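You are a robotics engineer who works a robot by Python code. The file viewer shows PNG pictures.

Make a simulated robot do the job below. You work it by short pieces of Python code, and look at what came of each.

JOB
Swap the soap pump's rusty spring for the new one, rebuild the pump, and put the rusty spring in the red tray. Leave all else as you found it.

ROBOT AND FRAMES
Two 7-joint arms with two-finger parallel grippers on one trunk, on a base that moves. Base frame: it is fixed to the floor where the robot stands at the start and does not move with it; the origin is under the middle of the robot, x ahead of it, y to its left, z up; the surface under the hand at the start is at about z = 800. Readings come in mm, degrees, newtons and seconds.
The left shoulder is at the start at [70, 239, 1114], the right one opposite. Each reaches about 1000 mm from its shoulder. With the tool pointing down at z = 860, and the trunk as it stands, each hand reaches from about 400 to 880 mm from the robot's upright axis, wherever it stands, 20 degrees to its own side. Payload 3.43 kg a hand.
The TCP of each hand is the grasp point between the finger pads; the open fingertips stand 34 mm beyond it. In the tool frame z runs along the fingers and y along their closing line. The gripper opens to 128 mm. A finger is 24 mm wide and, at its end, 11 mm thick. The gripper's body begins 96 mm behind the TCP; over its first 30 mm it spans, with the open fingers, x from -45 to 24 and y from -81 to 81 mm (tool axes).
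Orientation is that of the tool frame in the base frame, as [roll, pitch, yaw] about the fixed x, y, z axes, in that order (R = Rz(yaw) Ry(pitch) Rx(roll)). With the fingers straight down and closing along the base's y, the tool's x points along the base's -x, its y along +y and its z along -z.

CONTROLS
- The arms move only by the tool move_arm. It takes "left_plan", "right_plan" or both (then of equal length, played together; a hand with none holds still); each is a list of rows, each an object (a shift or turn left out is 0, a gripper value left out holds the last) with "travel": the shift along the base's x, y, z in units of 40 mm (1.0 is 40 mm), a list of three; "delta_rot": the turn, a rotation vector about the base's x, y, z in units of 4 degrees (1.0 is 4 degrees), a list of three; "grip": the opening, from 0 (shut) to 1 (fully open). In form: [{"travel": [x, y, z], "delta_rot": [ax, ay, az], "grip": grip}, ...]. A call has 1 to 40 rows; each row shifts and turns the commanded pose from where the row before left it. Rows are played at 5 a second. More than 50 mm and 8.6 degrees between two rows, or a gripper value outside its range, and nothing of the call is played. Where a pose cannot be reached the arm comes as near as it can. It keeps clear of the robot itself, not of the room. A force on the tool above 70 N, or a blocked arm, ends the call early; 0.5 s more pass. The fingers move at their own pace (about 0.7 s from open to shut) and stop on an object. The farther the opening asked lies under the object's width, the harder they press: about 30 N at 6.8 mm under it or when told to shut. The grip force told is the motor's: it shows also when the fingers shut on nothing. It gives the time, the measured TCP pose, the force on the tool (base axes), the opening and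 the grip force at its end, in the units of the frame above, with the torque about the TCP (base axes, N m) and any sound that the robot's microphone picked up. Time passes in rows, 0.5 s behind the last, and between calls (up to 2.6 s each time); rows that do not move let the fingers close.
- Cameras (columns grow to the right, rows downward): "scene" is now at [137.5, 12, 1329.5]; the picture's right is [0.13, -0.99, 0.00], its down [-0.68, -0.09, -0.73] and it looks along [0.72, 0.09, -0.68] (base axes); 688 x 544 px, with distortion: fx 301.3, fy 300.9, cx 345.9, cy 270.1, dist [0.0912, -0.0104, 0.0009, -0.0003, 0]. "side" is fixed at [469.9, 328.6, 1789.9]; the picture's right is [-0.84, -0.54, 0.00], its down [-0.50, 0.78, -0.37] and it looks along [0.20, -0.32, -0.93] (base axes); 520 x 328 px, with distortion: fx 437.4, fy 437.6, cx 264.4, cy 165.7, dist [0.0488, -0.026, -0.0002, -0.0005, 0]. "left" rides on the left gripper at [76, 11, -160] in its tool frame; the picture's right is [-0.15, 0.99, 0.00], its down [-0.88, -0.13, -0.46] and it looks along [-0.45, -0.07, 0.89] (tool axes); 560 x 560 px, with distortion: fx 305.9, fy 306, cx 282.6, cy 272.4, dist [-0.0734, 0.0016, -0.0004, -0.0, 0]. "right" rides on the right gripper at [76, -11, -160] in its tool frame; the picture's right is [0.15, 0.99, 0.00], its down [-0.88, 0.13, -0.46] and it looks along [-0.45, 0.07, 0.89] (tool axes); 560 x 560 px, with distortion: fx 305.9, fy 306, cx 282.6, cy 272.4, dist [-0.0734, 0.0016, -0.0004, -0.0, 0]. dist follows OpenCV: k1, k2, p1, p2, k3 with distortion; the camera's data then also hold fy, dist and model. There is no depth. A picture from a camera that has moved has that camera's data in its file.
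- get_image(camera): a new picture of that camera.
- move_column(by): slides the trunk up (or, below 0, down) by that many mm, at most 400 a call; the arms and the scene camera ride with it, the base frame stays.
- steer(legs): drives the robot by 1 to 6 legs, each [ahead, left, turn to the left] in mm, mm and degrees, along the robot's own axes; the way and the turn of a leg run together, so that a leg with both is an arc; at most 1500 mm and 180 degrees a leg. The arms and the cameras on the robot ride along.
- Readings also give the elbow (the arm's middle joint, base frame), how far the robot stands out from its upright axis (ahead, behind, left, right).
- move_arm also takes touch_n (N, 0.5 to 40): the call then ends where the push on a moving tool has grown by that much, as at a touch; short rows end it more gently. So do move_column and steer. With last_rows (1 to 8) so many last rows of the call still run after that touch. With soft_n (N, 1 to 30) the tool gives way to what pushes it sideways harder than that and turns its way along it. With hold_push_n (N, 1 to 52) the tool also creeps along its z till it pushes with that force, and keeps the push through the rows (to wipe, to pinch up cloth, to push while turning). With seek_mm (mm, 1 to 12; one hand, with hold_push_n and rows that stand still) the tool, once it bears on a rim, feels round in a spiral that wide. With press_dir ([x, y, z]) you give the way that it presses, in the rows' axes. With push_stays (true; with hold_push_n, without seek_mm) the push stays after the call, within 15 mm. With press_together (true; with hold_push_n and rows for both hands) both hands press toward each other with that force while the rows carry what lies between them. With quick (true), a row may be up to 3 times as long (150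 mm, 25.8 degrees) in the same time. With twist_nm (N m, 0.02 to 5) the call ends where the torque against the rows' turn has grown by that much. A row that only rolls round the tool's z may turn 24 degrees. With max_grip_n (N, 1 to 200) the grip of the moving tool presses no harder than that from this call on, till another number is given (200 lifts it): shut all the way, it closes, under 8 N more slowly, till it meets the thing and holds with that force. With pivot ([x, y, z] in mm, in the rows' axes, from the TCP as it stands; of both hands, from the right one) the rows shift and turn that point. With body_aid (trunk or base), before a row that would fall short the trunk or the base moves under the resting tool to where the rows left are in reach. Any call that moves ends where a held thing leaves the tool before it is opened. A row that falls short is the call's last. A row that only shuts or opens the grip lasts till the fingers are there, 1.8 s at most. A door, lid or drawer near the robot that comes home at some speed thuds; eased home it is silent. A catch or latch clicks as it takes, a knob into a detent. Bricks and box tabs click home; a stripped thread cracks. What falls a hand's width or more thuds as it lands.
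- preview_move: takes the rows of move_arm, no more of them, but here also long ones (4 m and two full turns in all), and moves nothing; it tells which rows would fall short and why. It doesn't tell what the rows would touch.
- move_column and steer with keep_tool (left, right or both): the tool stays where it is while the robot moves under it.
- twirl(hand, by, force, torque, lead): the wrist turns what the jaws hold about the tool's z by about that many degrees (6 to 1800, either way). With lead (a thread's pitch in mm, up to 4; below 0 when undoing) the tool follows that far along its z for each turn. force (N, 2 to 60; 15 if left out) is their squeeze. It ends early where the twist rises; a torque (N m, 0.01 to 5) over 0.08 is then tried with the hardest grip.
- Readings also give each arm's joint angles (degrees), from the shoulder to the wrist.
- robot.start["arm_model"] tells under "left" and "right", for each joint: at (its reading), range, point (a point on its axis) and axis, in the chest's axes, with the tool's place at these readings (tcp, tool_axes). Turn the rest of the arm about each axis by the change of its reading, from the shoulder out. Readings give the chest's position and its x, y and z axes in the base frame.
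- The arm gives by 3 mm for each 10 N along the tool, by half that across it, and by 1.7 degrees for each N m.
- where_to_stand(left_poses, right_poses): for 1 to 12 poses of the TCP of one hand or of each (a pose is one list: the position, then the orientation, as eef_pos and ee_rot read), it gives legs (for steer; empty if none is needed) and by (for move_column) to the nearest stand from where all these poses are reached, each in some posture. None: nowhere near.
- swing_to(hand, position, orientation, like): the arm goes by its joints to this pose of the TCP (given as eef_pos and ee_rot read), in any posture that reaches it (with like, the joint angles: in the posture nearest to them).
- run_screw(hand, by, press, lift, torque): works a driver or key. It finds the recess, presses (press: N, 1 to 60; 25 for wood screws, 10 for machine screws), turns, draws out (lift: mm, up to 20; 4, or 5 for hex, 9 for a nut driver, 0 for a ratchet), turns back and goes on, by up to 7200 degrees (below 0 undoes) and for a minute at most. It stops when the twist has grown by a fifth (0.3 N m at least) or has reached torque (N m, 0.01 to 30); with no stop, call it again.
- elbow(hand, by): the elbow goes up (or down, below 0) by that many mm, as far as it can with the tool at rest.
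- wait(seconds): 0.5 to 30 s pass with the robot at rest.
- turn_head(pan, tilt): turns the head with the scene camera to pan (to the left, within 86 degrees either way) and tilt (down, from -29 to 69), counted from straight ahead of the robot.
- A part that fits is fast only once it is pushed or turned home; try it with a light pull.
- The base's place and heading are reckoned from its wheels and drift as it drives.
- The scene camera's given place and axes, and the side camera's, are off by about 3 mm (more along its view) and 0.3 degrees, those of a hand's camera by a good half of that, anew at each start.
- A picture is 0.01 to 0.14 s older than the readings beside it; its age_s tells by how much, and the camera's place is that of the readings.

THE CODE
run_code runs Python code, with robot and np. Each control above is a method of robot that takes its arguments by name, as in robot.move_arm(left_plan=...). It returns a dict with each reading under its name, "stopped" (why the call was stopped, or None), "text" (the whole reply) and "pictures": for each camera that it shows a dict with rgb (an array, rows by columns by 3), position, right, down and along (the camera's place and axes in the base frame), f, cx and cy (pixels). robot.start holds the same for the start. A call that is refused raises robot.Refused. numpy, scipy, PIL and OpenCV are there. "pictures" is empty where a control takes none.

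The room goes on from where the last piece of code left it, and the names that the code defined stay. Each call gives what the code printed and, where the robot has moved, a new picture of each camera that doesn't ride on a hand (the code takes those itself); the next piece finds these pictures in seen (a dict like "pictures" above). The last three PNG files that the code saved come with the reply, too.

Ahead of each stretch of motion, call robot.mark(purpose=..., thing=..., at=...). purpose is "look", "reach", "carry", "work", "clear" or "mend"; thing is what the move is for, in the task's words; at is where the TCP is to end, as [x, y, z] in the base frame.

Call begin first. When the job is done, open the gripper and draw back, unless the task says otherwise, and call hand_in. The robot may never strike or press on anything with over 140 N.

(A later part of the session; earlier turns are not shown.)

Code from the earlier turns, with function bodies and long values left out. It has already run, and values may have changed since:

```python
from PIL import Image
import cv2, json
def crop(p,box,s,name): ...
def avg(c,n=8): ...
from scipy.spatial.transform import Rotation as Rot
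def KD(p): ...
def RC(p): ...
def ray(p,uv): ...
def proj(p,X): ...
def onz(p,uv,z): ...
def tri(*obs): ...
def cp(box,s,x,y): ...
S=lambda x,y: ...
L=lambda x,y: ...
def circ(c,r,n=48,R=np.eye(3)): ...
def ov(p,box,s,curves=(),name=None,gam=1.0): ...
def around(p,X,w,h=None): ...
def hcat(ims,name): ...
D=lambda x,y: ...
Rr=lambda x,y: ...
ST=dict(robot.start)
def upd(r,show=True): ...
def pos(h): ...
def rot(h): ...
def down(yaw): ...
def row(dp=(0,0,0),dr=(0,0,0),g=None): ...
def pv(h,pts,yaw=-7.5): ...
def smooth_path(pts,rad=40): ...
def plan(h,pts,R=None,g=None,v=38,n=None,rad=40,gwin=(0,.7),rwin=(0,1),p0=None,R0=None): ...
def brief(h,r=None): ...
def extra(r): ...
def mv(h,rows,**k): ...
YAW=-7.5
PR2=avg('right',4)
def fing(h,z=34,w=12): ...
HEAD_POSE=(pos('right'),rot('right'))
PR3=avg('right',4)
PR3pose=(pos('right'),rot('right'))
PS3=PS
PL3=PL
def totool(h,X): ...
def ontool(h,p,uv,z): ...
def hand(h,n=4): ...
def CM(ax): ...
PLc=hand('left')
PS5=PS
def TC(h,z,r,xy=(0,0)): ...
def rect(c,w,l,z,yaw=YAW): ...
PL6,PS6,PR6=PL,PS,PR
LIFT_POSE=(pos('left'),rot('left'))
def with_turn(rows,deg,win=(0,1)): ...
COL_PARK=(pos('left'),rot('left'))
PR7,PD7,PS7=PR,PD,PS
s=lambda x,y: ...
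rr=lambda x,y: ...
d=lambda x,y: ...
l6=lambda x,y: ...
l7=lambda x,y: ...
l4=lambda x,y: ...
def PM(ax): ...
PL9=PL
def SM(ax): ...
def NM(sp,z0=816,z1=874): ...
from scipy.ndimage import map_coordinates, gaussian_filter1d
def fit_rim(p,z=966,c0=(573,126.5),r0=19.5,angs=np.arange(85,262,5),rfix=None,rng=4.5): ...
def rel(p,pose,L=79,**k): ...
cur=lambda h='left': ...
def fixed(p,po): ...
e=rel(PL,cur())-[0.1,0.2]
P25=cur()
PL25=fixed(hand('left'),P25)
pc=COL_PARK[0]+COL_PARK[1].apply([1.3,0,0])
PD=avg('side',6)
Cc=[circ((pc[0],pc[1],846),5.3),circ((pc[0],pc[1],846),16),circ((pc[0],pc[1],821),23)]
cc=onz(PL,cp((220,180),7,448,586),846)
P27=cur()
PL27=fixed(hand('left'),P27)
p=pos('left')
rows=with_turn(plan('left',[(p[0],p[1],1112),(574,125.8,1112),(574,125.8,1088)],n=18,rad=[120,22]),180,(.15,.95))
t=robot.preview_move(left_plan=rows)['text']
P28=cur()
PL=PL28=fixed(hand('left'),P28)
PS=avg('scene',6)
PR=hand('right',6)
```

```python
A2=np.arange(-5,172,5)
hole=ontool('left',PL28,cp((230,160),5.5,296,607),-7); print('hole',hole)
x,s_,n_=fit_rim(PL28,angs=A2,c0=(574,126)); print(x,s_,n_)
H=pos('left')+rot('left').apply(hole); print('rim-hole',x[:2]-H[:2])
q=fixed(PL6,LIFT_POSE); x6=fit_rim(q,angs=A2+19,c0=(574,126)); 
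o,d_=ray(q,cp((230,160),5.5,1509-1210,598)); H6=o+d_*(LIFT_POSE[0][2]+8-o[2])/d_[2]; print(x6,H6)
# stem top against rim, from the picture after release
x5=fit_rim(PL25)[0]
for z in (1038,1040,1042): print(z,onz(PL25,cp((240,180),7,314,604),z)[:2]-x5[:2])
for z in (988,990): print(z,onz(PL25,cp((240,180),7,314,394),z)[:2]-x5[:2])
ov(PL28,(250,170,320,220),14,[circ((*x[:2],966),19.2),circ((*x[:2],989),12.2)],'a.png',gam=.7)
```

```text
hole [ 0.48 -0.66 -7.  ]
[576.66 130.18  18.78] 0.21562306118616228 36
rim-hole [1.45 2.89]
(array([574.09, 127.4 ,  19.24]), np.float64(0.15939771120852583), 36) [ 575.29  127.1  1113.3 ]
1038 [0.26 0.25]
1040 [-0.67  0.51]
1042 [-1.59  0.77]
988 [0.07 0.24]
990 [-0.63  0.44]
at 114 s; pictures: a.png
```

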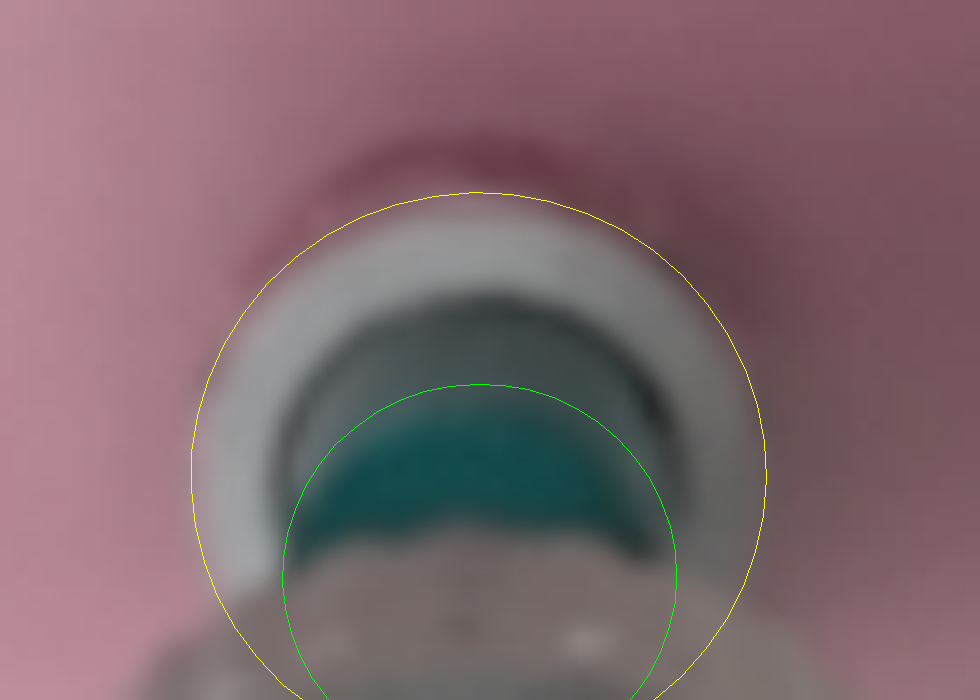

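```python
r=mv('left',[row((0.6,1.5,-4)),row((0.4,1.0,-9)),row((0,0,-14)),row((0,0,-13)),row((0,0,-7))])
P29=cur();PL=PL29=fixed(hand('left',6),P29);PS=avg('scene',6);PR=hand('right',6)
x,s_,n_=fit_rim(PL,angs=np.arange(30,136,4),c0=pos('left')[:2],rfix=18.9,rng=3); print(x,s_,n_)
H=pos('left')+rot('left').apply(hole); print('rim-hole',x[:2]-H[:2])
hcat([ov(PL,(240,180,330,300),7,gam=.7),ov(PL,(268,252,300,286),24,[circ((*H[:2],1039),4.8),circ(H,5.3)],gam=.5)],'a.png')
hcat([ov(PS,(285,180,345,270),9,gam=.7),ov(PR,(490,245,560,315),10,gam=.7)],'b.png')
```

```text
left t 115.6 pos [576.8, 127.1, 1041.4] rot [-180.0, 0.2, 82.3] F [-0.1, 0.7, -0.2] T [0.02, 0.01, -0.02] open 45.9 gf 29.9 q [126.8, 27.5, -116.7, 101.4, -59.5, 77.3, 145.1]
  >> left joints allow a turn about the tool's z of: [330.0, -40.0]
[575.81 127.57  19.5 ] 0.12900412066530062 27
rim-hole [-0.4  -0.11]
at 116 s; pictures: scene, side, a.png, b.png
```

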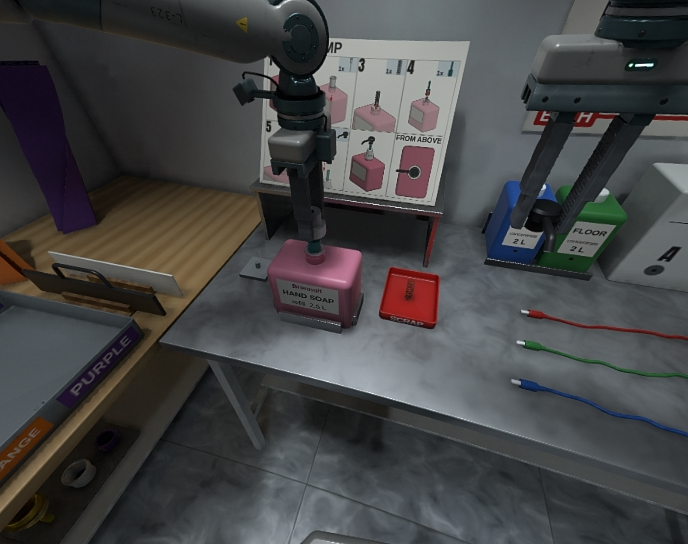

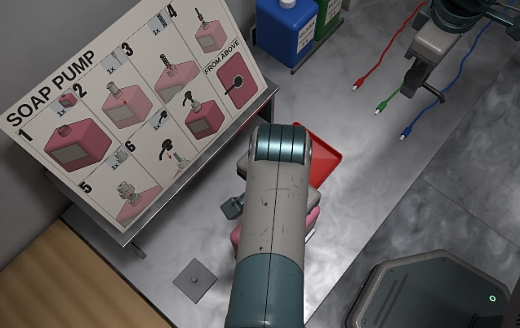

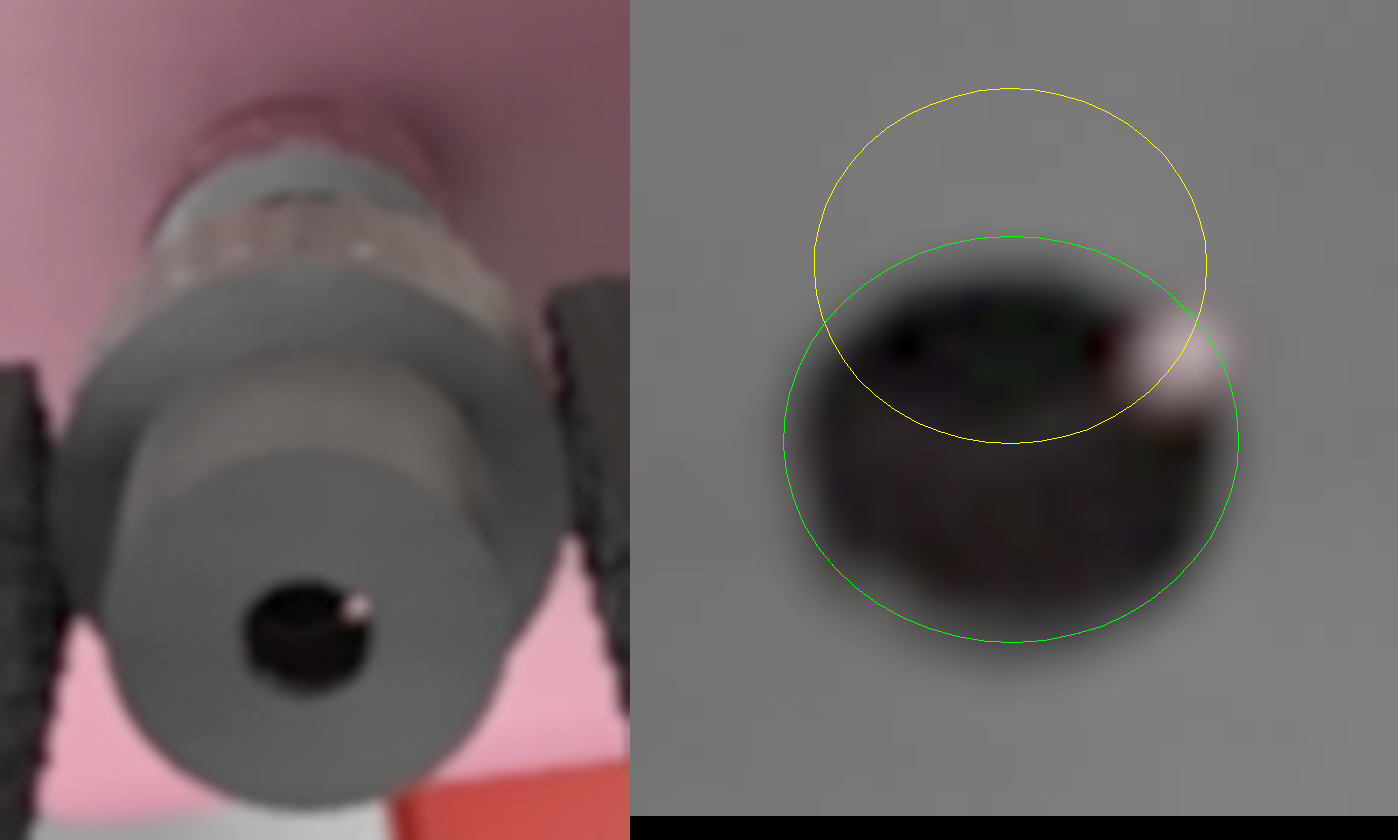

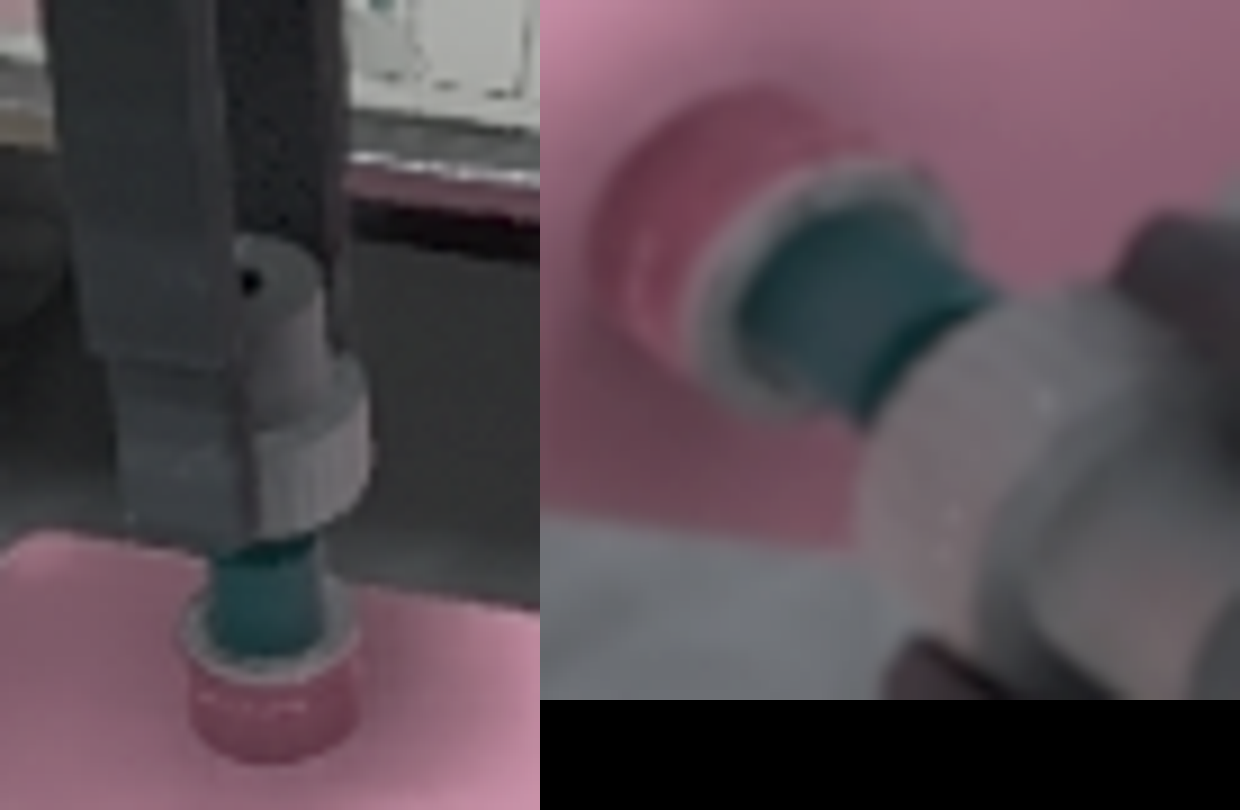

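```python
r=mv('left',[row((-0.7,0.3,-1.5)),row((-0.2,0.1,-1.5))]+[row((0,0,-2))]*4+[row((0,0,-3))]*3,touch_n=3)
P30=cur();PL=PL30=fixed(hand('left',6),P30);PS=avg('scene',6);PR=hand('right',6)
hcat([ov(PL,(240,180,330,310),6,gam=.7),ov(PS,(285,180,345,270),8,gam=.7),ov(PR,(490,245,560,315),10,gam=.7)],'b.png')
```

```text
left t 117.8 pos [576.4, 128.4, 1021.2] rot [-180.0, 0.2, 82.3] F [-0.2, 0.0, -0.7] T [0.01, 0.05, 0.0] open 45.9 gf 30.5 q [125.4, 27.7, -117.4, 102.8, -61.1, 75.5, 146.1]
  >> left joints allow a turn about the tool's z of: [330.0, -40.0]
at 118 s; pictures: scene, side, b.png
```

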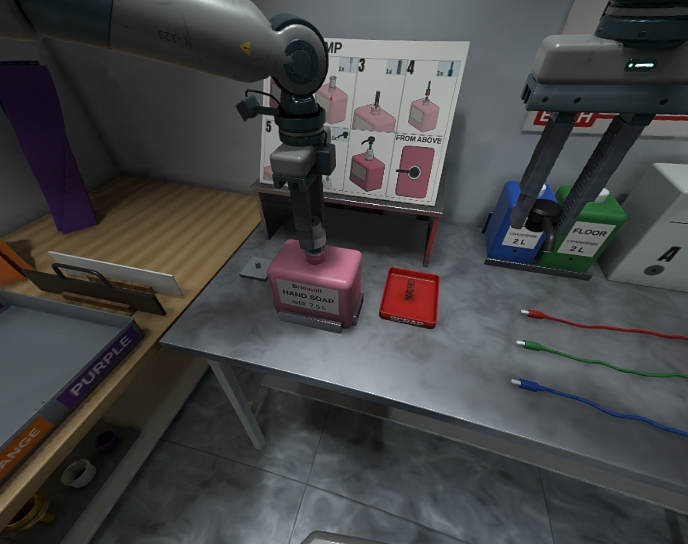

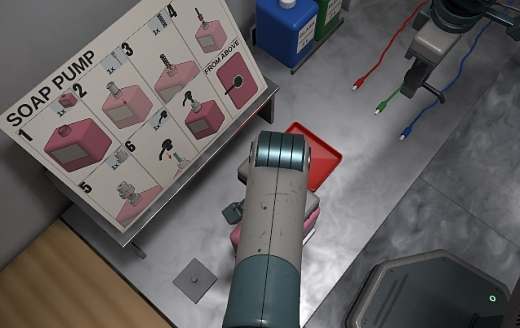

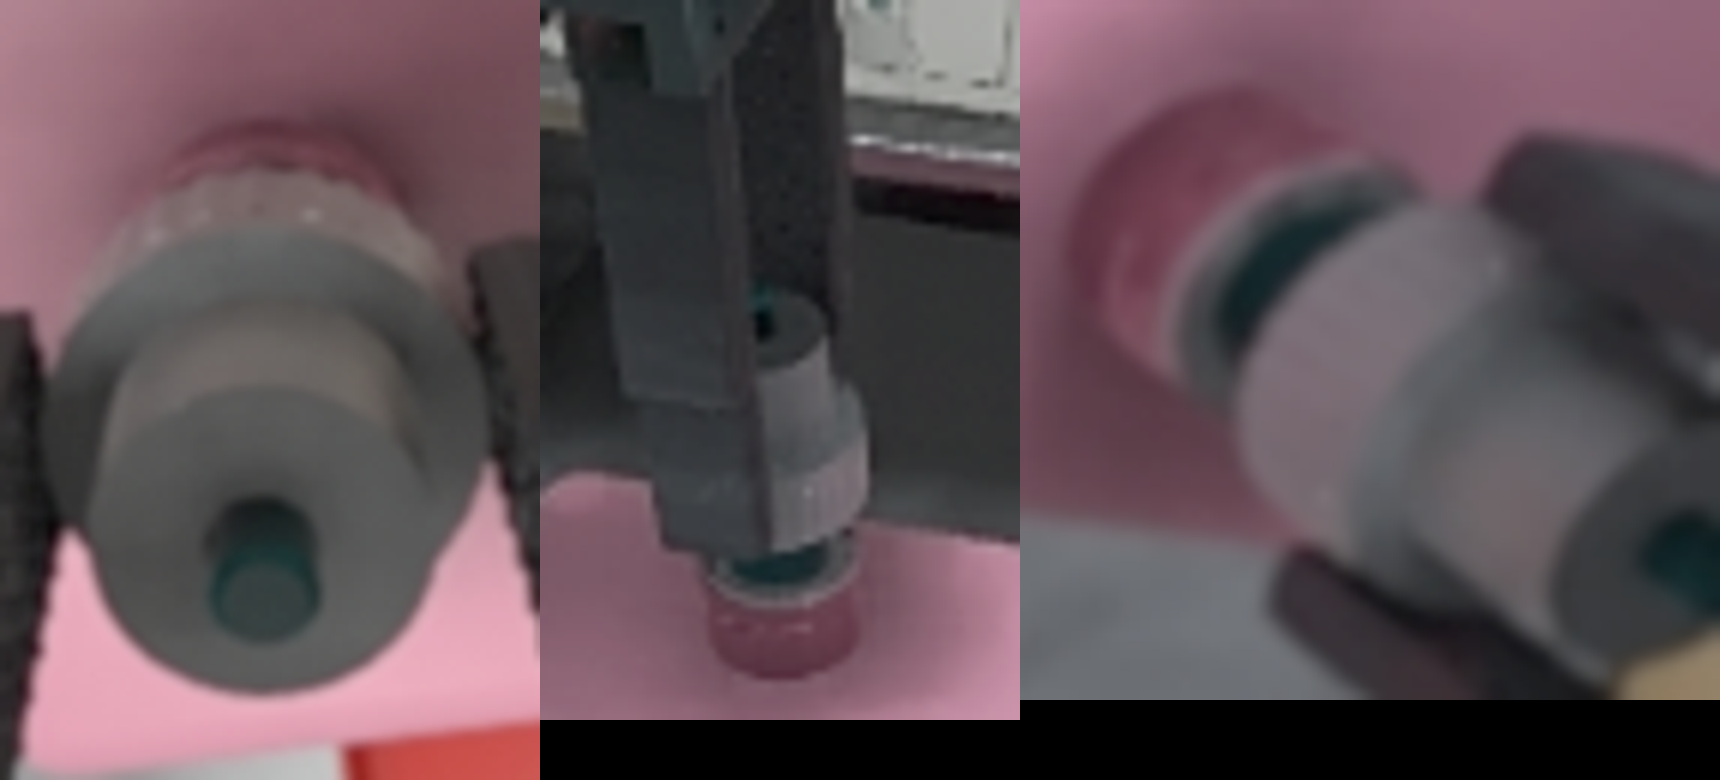

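```python
r=mv('left',[row((0,0,-4))]*4+[row((0,0,-2))]*9,touch_n=4)
P31=cur();PL=PL31=fixed(hand('left',6),P31);PS=avg('scene',6);PR=hand('right',6)
hcat([ov(PL,(230,190,340,330),5.5,gam=.7),ov(PS,(285,180,345,270),8,gam=.7),ov(PR,(490,245,560,315),10,gam=.7)],'b.png')
```

```text
left t 120.6 pos [574.0, 127.1, 995.0] rot [-179.8, 0.1, 82.4] F [0.7, -0.7, 1.6] T [-0.04, 0.07, 0.03] open 45.9 gf 29.9 q [123.4, 27.6, -118.4, 104.0, -63.2, 73.3, 147.3]
  >> left joints allow a turn about the tool's z of: [320.0, -40.0]
  >> stopped in row 11 (left hand): the force on the tool changed by as much as was asked; the commanded pose now lies on the row's line, as far along as the tool got
at 121 s; pictures: scene, side, b.png
```

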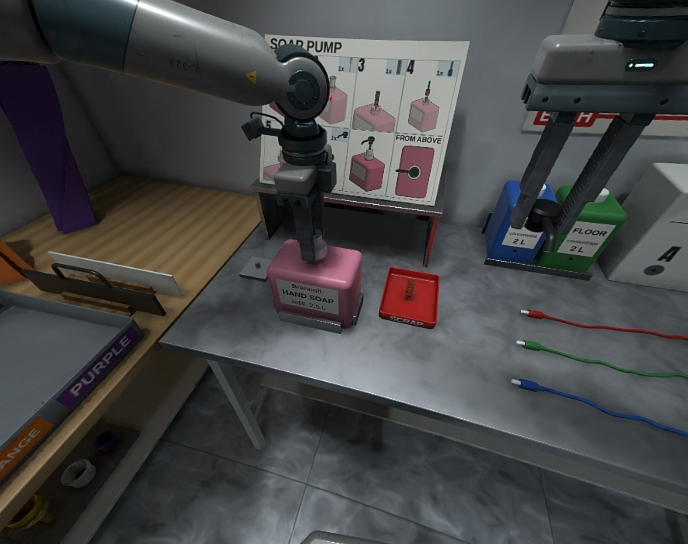

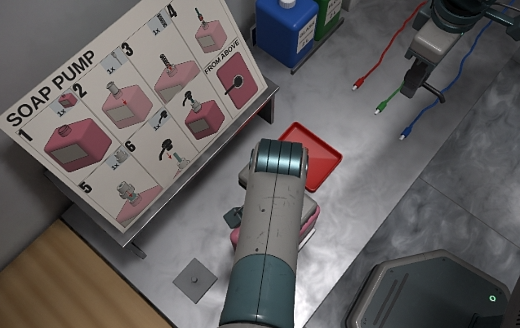

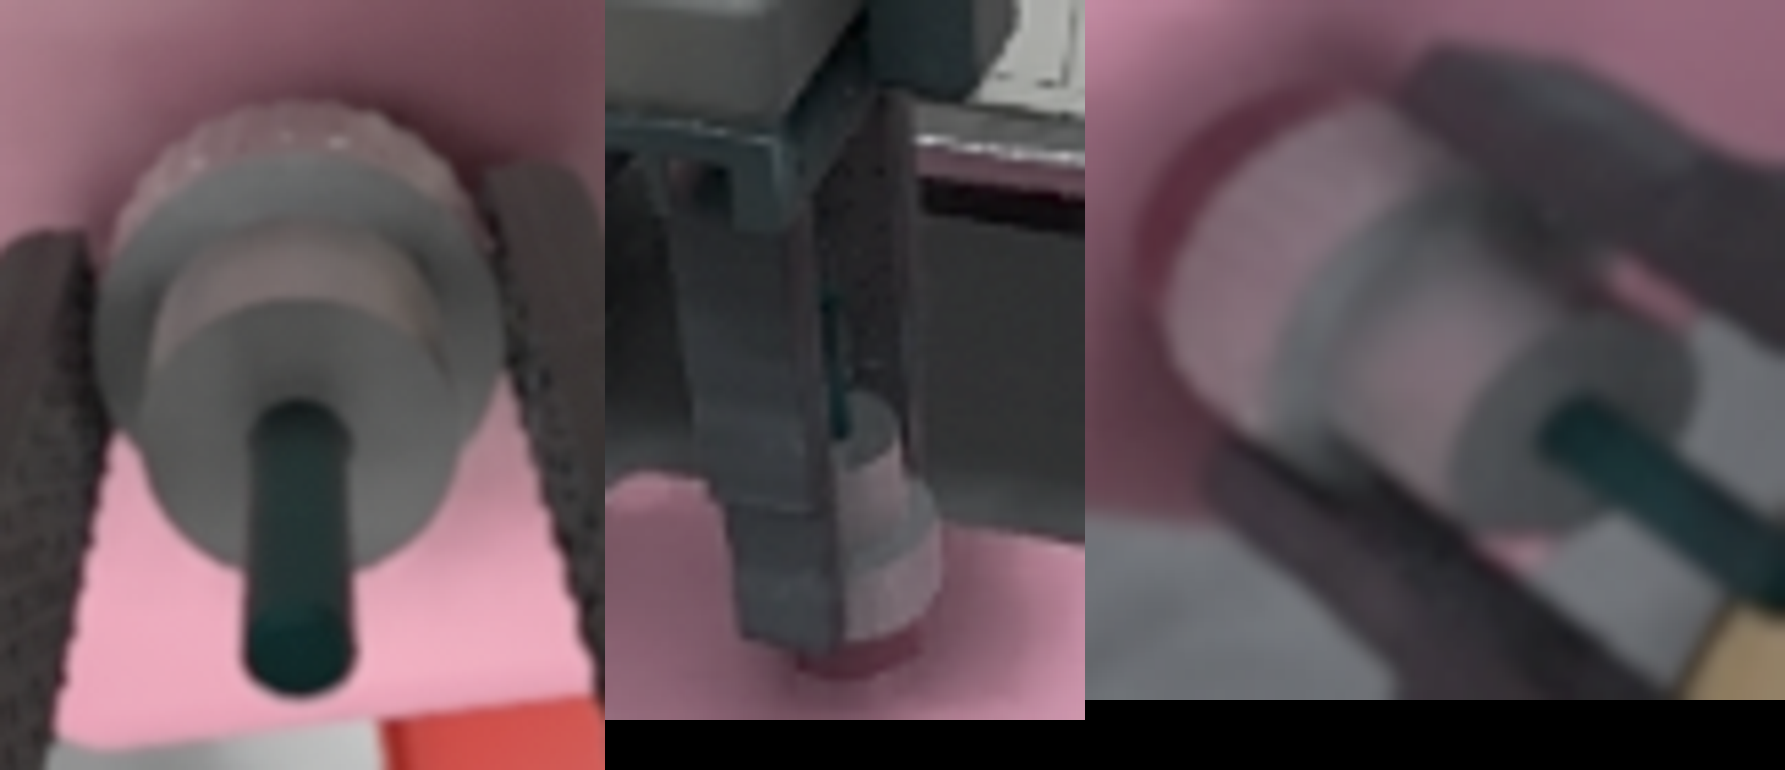

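```python
robot.mark(purpose='work',thing='pump collar',at=[574,127,990])
r=robot.twirl(hand='left',by=900,force=20,torque=0.45,lead=3); upd(r,False); brief('left'); extra(r)
P32=cur();PL=PL32=fixed(hand('left',6),P32);PS=avg('scene',6);PR=hand('right',6)
hcat([ov(PL,(220,190,350,340),5,gam=.7),ov(PS,(285,180,345,270),8,gam=.7),ov(PR,(490,245,560,315),10,gam=.7)],'b.png')
```

```text
left t 147.9 pos [574.5, 127.1, 990.2] rot [179.6, -0.4, -97.6] F [0.2, 0.4, 0.2] T [0.0, 0.01, 0.01] open 69.5 gf 0.1 q [94.1, 31.3, -77.6, 104.2, -82.6, 102.8, -23.3]
  >> fingers rolled: 586.0
  >> strokes: 5
  >> stopped: the twist at the wrist rose to the torque asked for
at 148 s; pictures: scene, side, b.png
```

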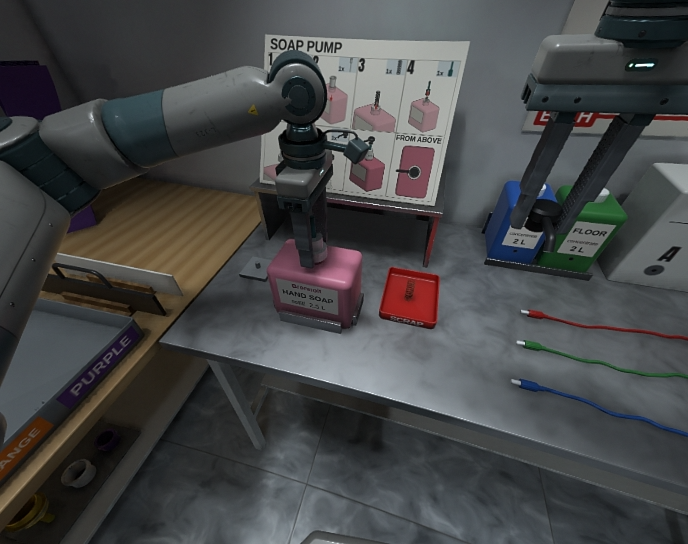

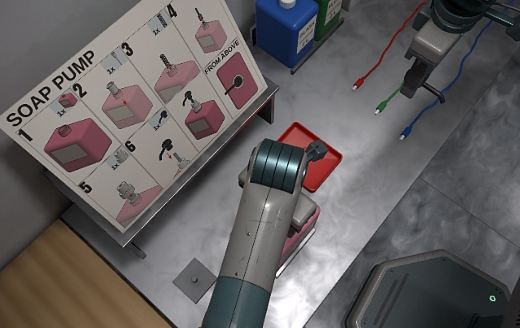

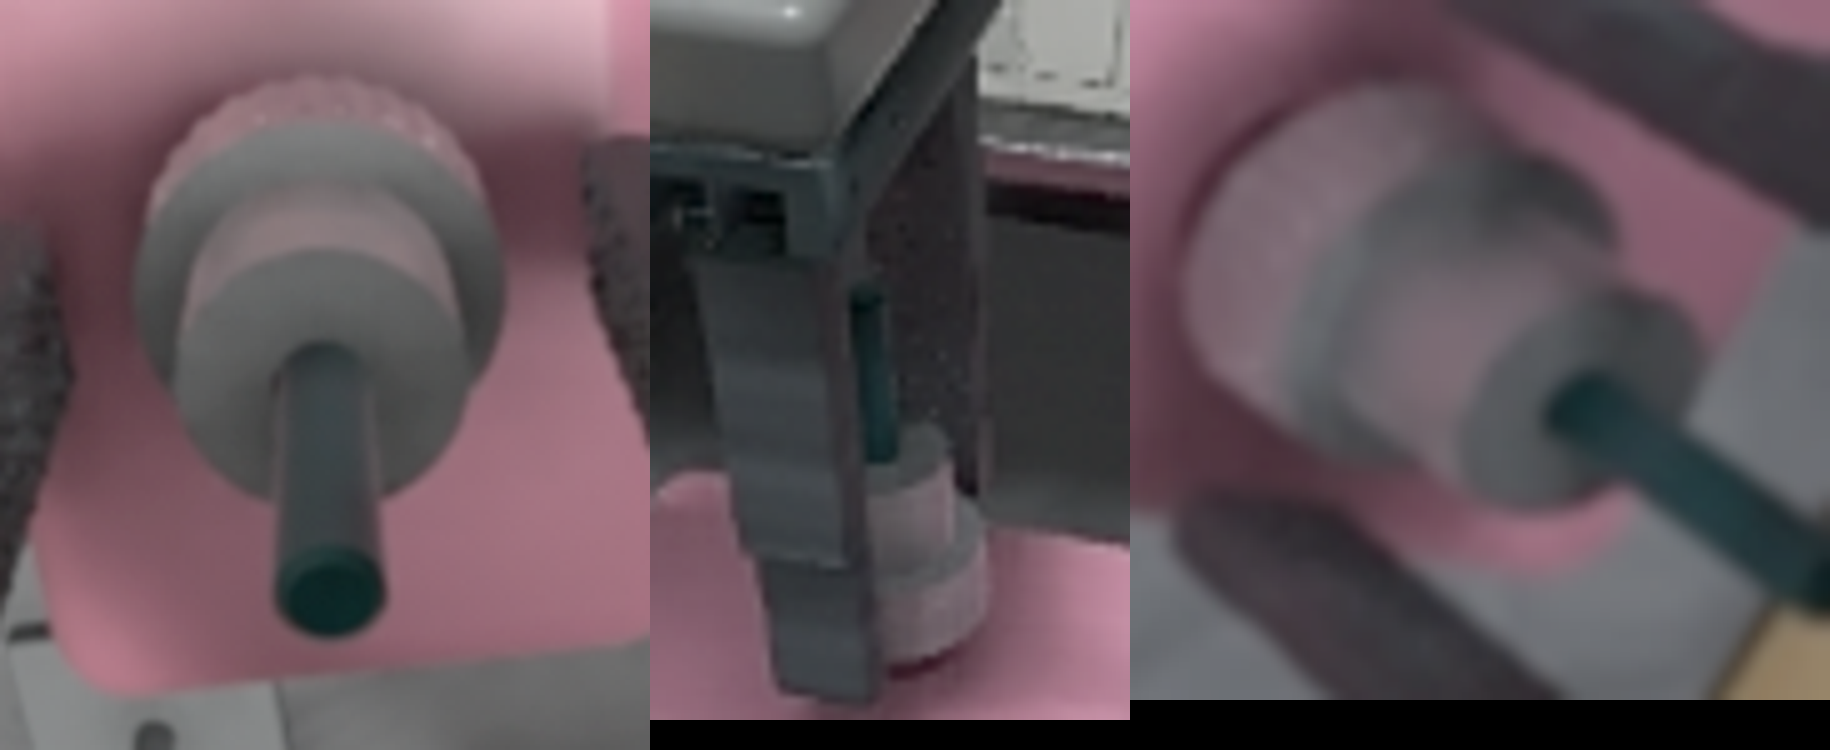

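```python
c=(573.3,127.4)
def CM(ax): return [circ((*ax,996),16),circ((*ax,971),23),circ((*ax,950),23)]
hcat([ov(PS,(295,205,345,275),12,CM((573,127.2)),gam=.7),ov(PS3,(295,205,345,275),12,CM((573,127.2)),gam=.7),ov(PS5,(295,205,345,275),12,CM((573,127.2)),gam=.7)],'a.png')
hcat([ov(PL32,(220,190,350,340),6,gam=.7),ov(PLc,(220,190,350,340),6,gam=.7)],'b.png')
print(PS['position'],PS3['position'],PS['along'],PS3['along'])
```

```text
[ 137.8   10.3 1328.3] [ 137.9   13.  1329.7] [ 0.72  0.09 -0.68] [ 0.72  0.09 -0.68]
at 148 s; pictures: a.png, b.png
```

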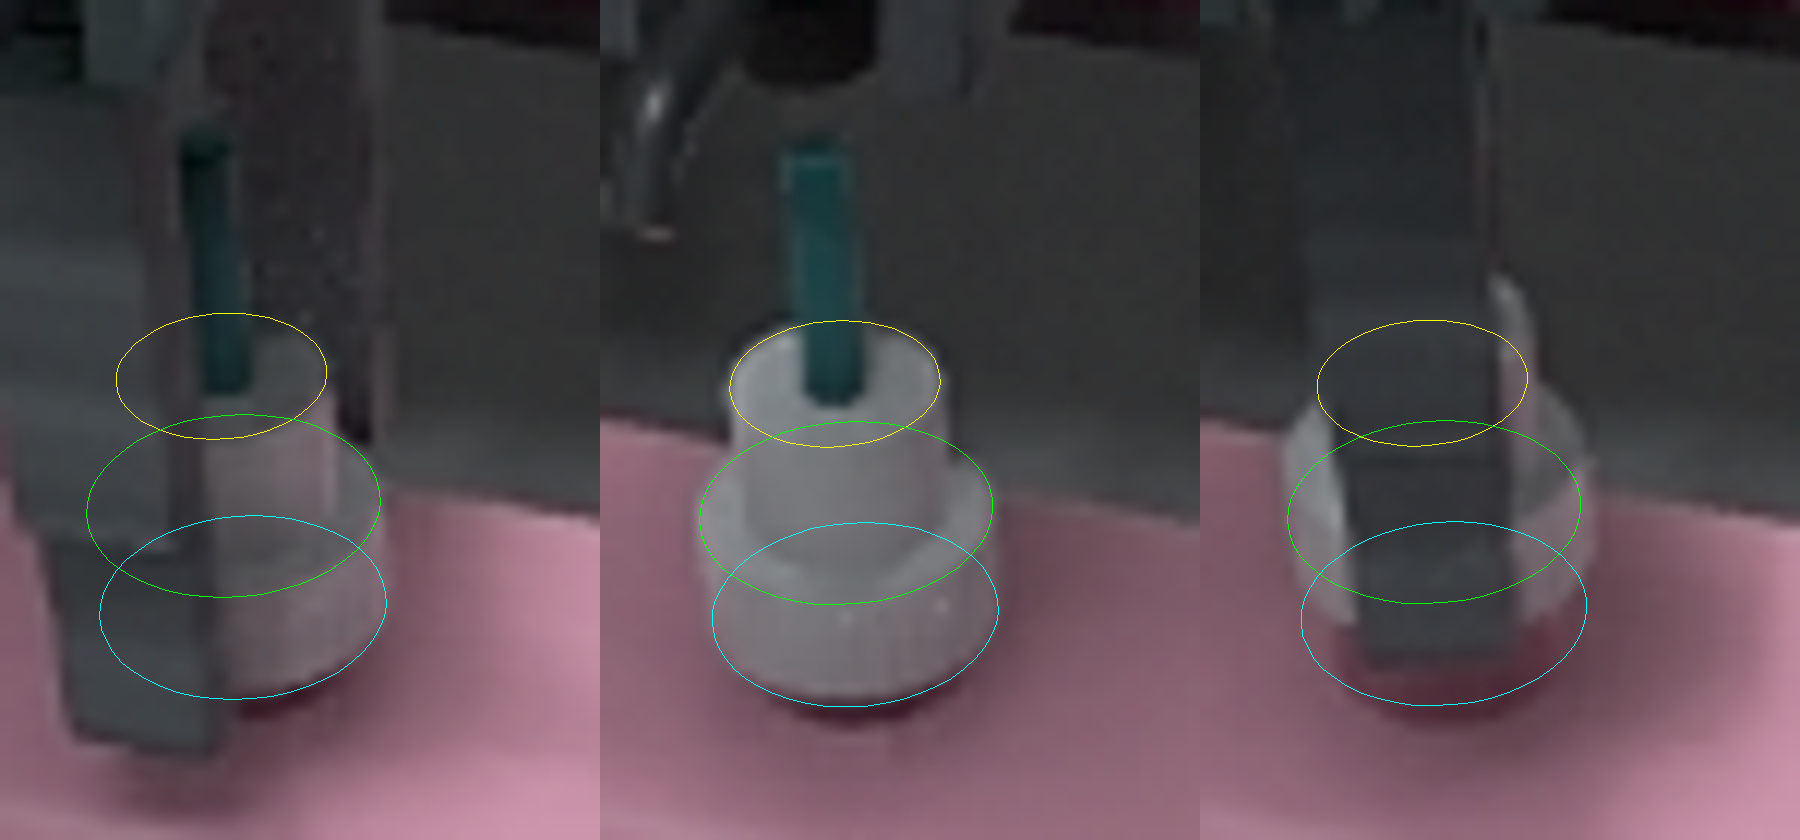

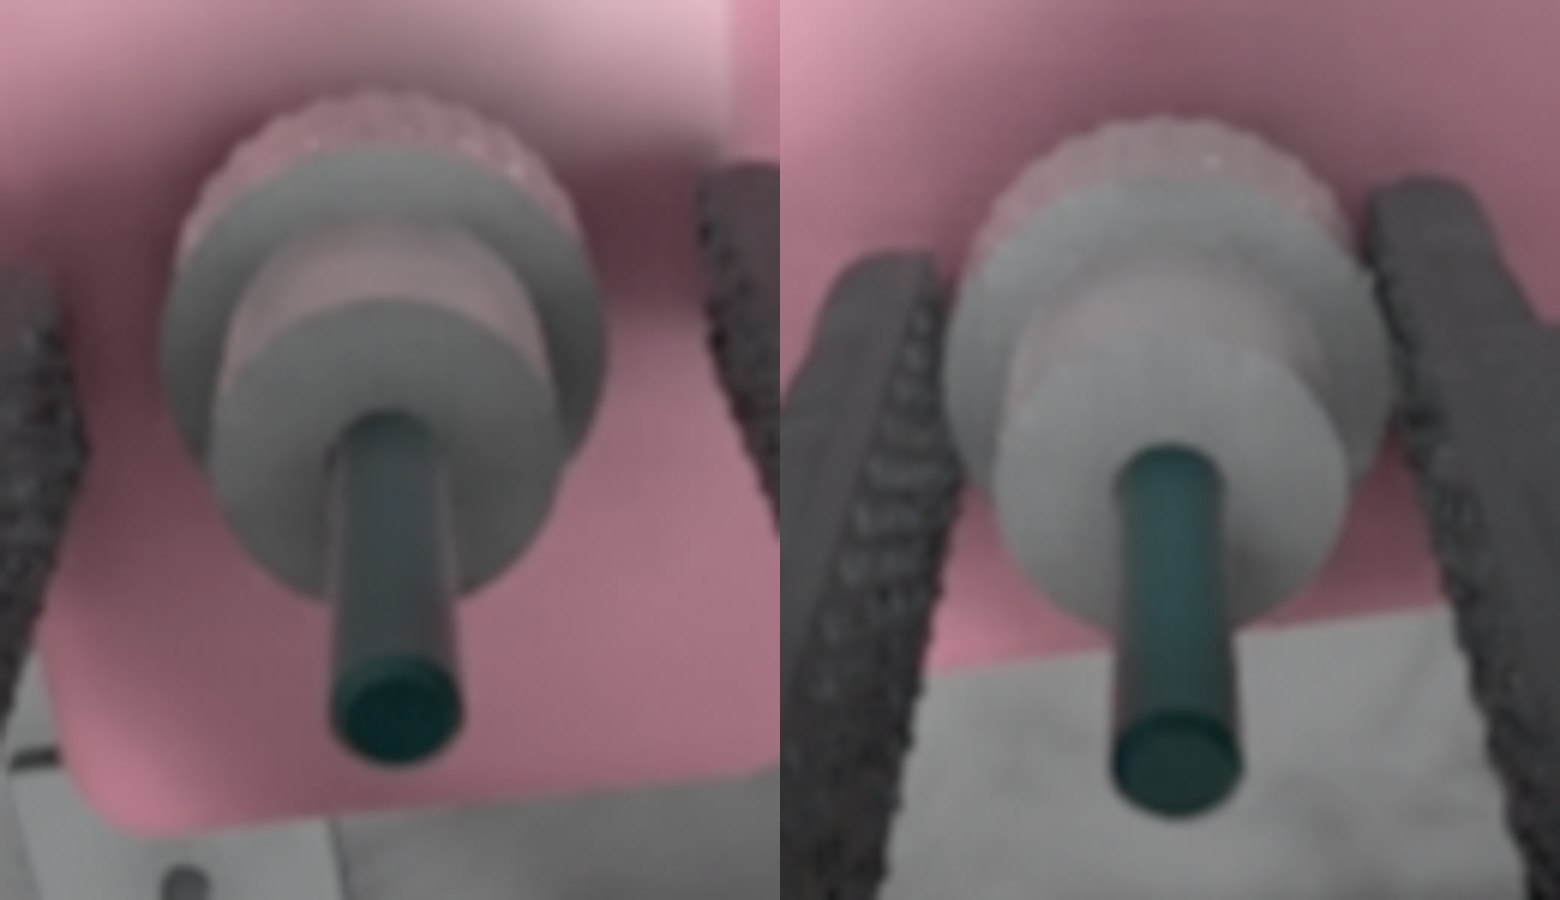

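```python
robot.mark(purpose='carry',thing='pump head',at=[573,127,1061])
p=pos('left')
lp=plan('left',[(p[0],p[1],1125),(542.8,325,1155)],down(0),n=18,rad=40,rwin=(.15,1))
rp=plan('right',[(573.2,127.2,1125),(573.2,127.2,1086)],HEAD_POSE[1],n=13,rad=35)
rp=[row()]*8+rp; lp=lp+[row()]*3
print(max(np.linalg.norm(r['delta_rot'])*4 for r in lp))
t=robot.preview_move(left_plan=lp,right_plan=rp)['text'];print(t)
if 'every row' in t:
    r=robot.move_arm(left_plan=lp,right_plan=rp); upd(r,False); brief('left');brief('right');extra(r)
PL=avg('left',6);PS=avg('scene',6);PR=hand('right',6);P33=cur('right')
hcat([ov(PR,(220,180,350,330),4.5,gam=.6),ov(PR3,(220,180,350,330),4.5,gam=.6),ov(PR2,(220,180,350,330),4.5,gam=.6)],'a.png')
hcat([ov(PS,(285,180,345,270),10,gam=.6),ov(PS3,(285,180,345,270),10,gam=.6)],'b.png')
hcat([ov(PL,around(PL,(*c,1030),55),8,CM(c),gam=.6),ov(PL3,around(PL3,(*c,1030),55),8,CM(c),gam=.6)],'c.png')
```

```text
7.151415506941838
every row is in reach
left t 153.4 pos [543.8, 324.3, 1153.7] rot [-179.8, -0.1, -179.4] F [0.0, -0.4, -0.9] T [0.0, 0.02, 0.01] open 69.5 gf 0.0 q [127.1, 50.4, -99.2, 98.5, -63.5, 105.5, -129.6]
right t 153.4 pos [574.3, 125.8, 1086.0] rot [180.0, -0.1, 172.2] F [-0.3, 1.0, 0.0] T [0.02, 0.01, 0.02] open 34.8 gf 30.6 q [113.6, -1.7, -90.7, 74.0, -67.0, 95.0, -95.6]
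  >> left joints allow a turn about the tool's z of: [40.0, -320.0]
  >> right joints allow a turn about the tool's z of: [270.0, -80.0]
at 153 s; pictures: scene, side, a.png, b.png, c.png
```

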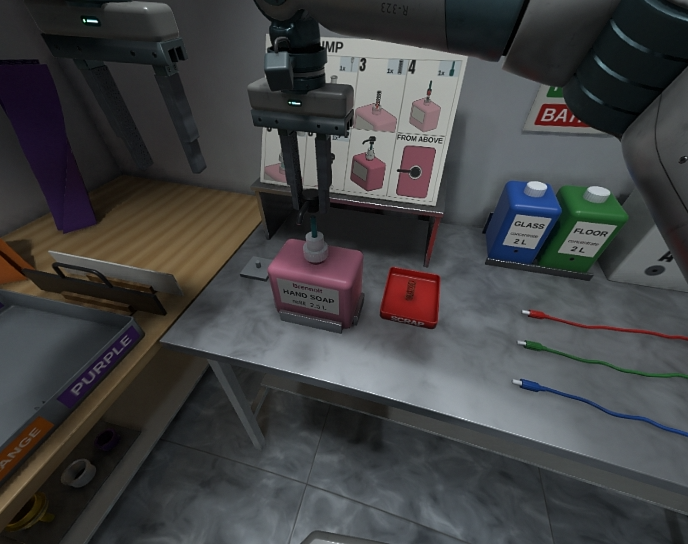

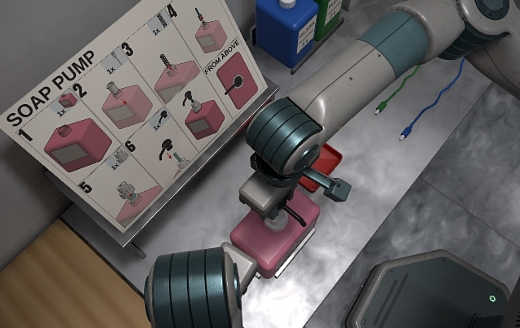

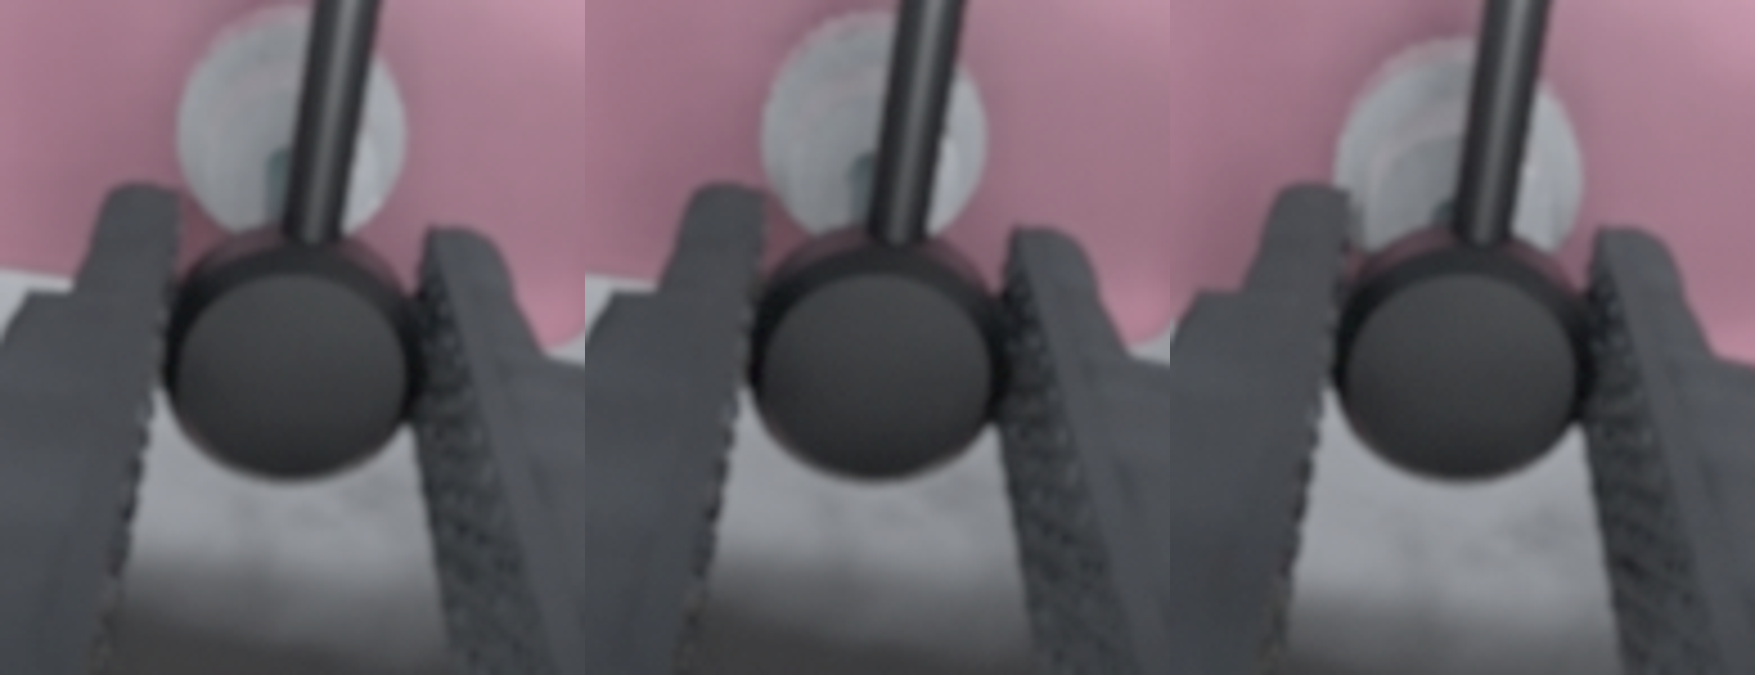

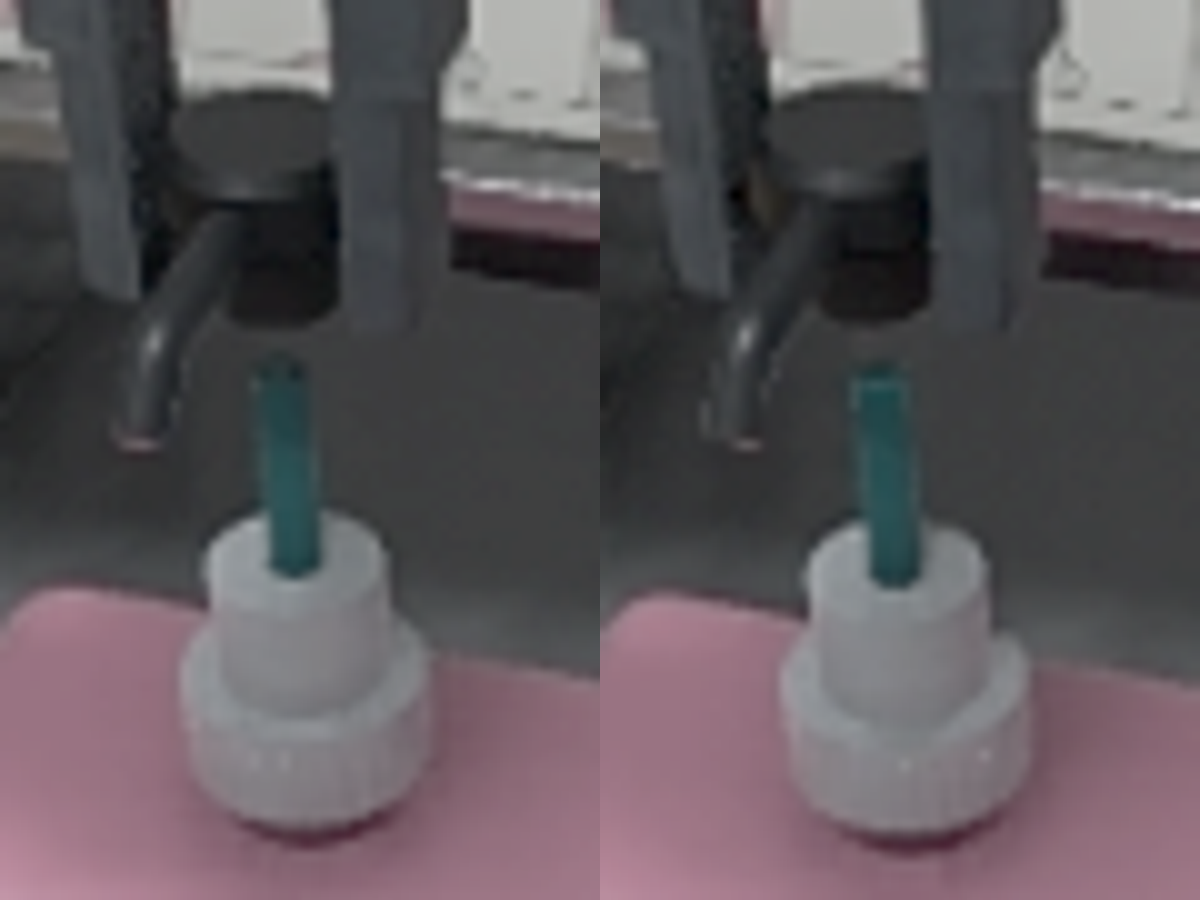

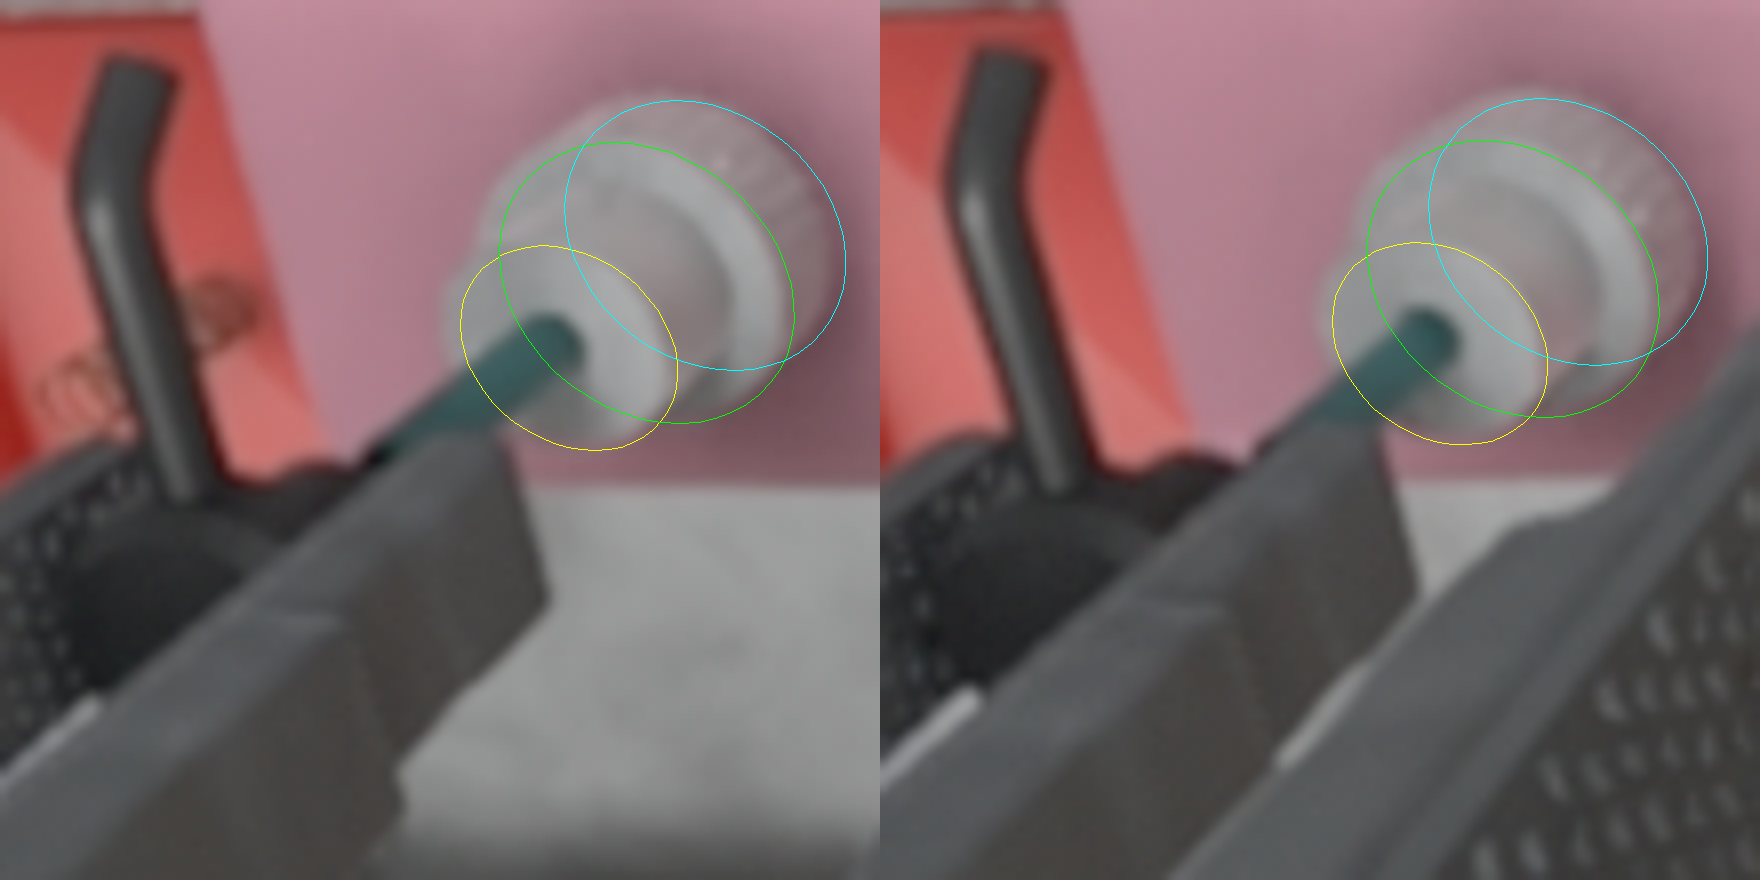

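```python
setsR=[(PR2,HEAD_POSE),(PR3,PR3pose),(PR,P33)]
TR=np.array([76,-11,-160.]); RmR=Rot.concatenate([po[1].inv()*Rot.from_matrix(RC(p).T) for p,po in setsR]).mean()
def fixedR(p,po):
    q=dict(p); q['position']=po[0]+po[1].apply(TR); M=(po[1]*RmR).as_matrix().T; q['right'],q['down'],q['along']=M; return q
A3=np.r_[np.arange(75,150,4),np.arange(195,275,4)]
E=[rel(fixedR(p,po),po,L=36,z=965,r0=24.5,angs=A3) for p,po in setsR]
print(E[2]-E[0],E[2]-E[1])
# spout direction and bottle's front edge, from above
q=fixedR(PR,P33); q2=fixedR(PR2,HEAD_POSE)
def topview(p,z,cx=560,cy=127,w=120,s=4):
    ys,xs=np.meshgrid(np.arange(-w,w,1/s),np.arange(-80,80,1/s)); R=Rot.from_euler('z',YAW,degrees=True)
    X=R.apply(np.c_[xs.ravel(),ys.ravel(),0*xs.ravel()])+[cx,cy,z]; uv=proj(p,X).reshape(*xs.shape,2).astype(np.float32)
    return cv2.remap(p['rgb'],uv[...,0],uv[...,1],cv2.INTER_CUBIC)
for p in (q,q2):
    a=topview(p,932).astype(float); ch=(a[...,0]-a[...,1])/(a.sum(2)+30)
    for cols in (slice(60,200),slice(760,900)):
        rows_=np.arange(240,400,4); g=np.abs(gaussian_filter1d(ch[rows_,cols],4,axis=1,order=1)).argmax(1); print('side edge angle',np.degrees(np.arctan(np.polyfit(rows_,g,1)[0])))
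hcat([Image.fromarray(topview(q,932)),Image.fromarray(topview(q2,932))],'a.png')
```

```text
rim [573.92 128.55  24.01] 0.89 39 rim - tip [2.09 1.1 ] tcp z 1061.4
rim [574.3  128.38  23.9 ] 1.03 39 rim - tip [1.67 1.24] tcp z 1090.3
rim [575.36 127.73  24.14] 0.78 39 rim - tip [1.13 1.92] tcp z 1086.0
[-0.97  0.82] [-0.54  0.69]
side edge angle -26.53601969791419
side edge angle -1.6496194890654647
side edge angle -17.301370545287018
side edge angle -0.5871805600988639
at 153 s; pictures: a.png
```

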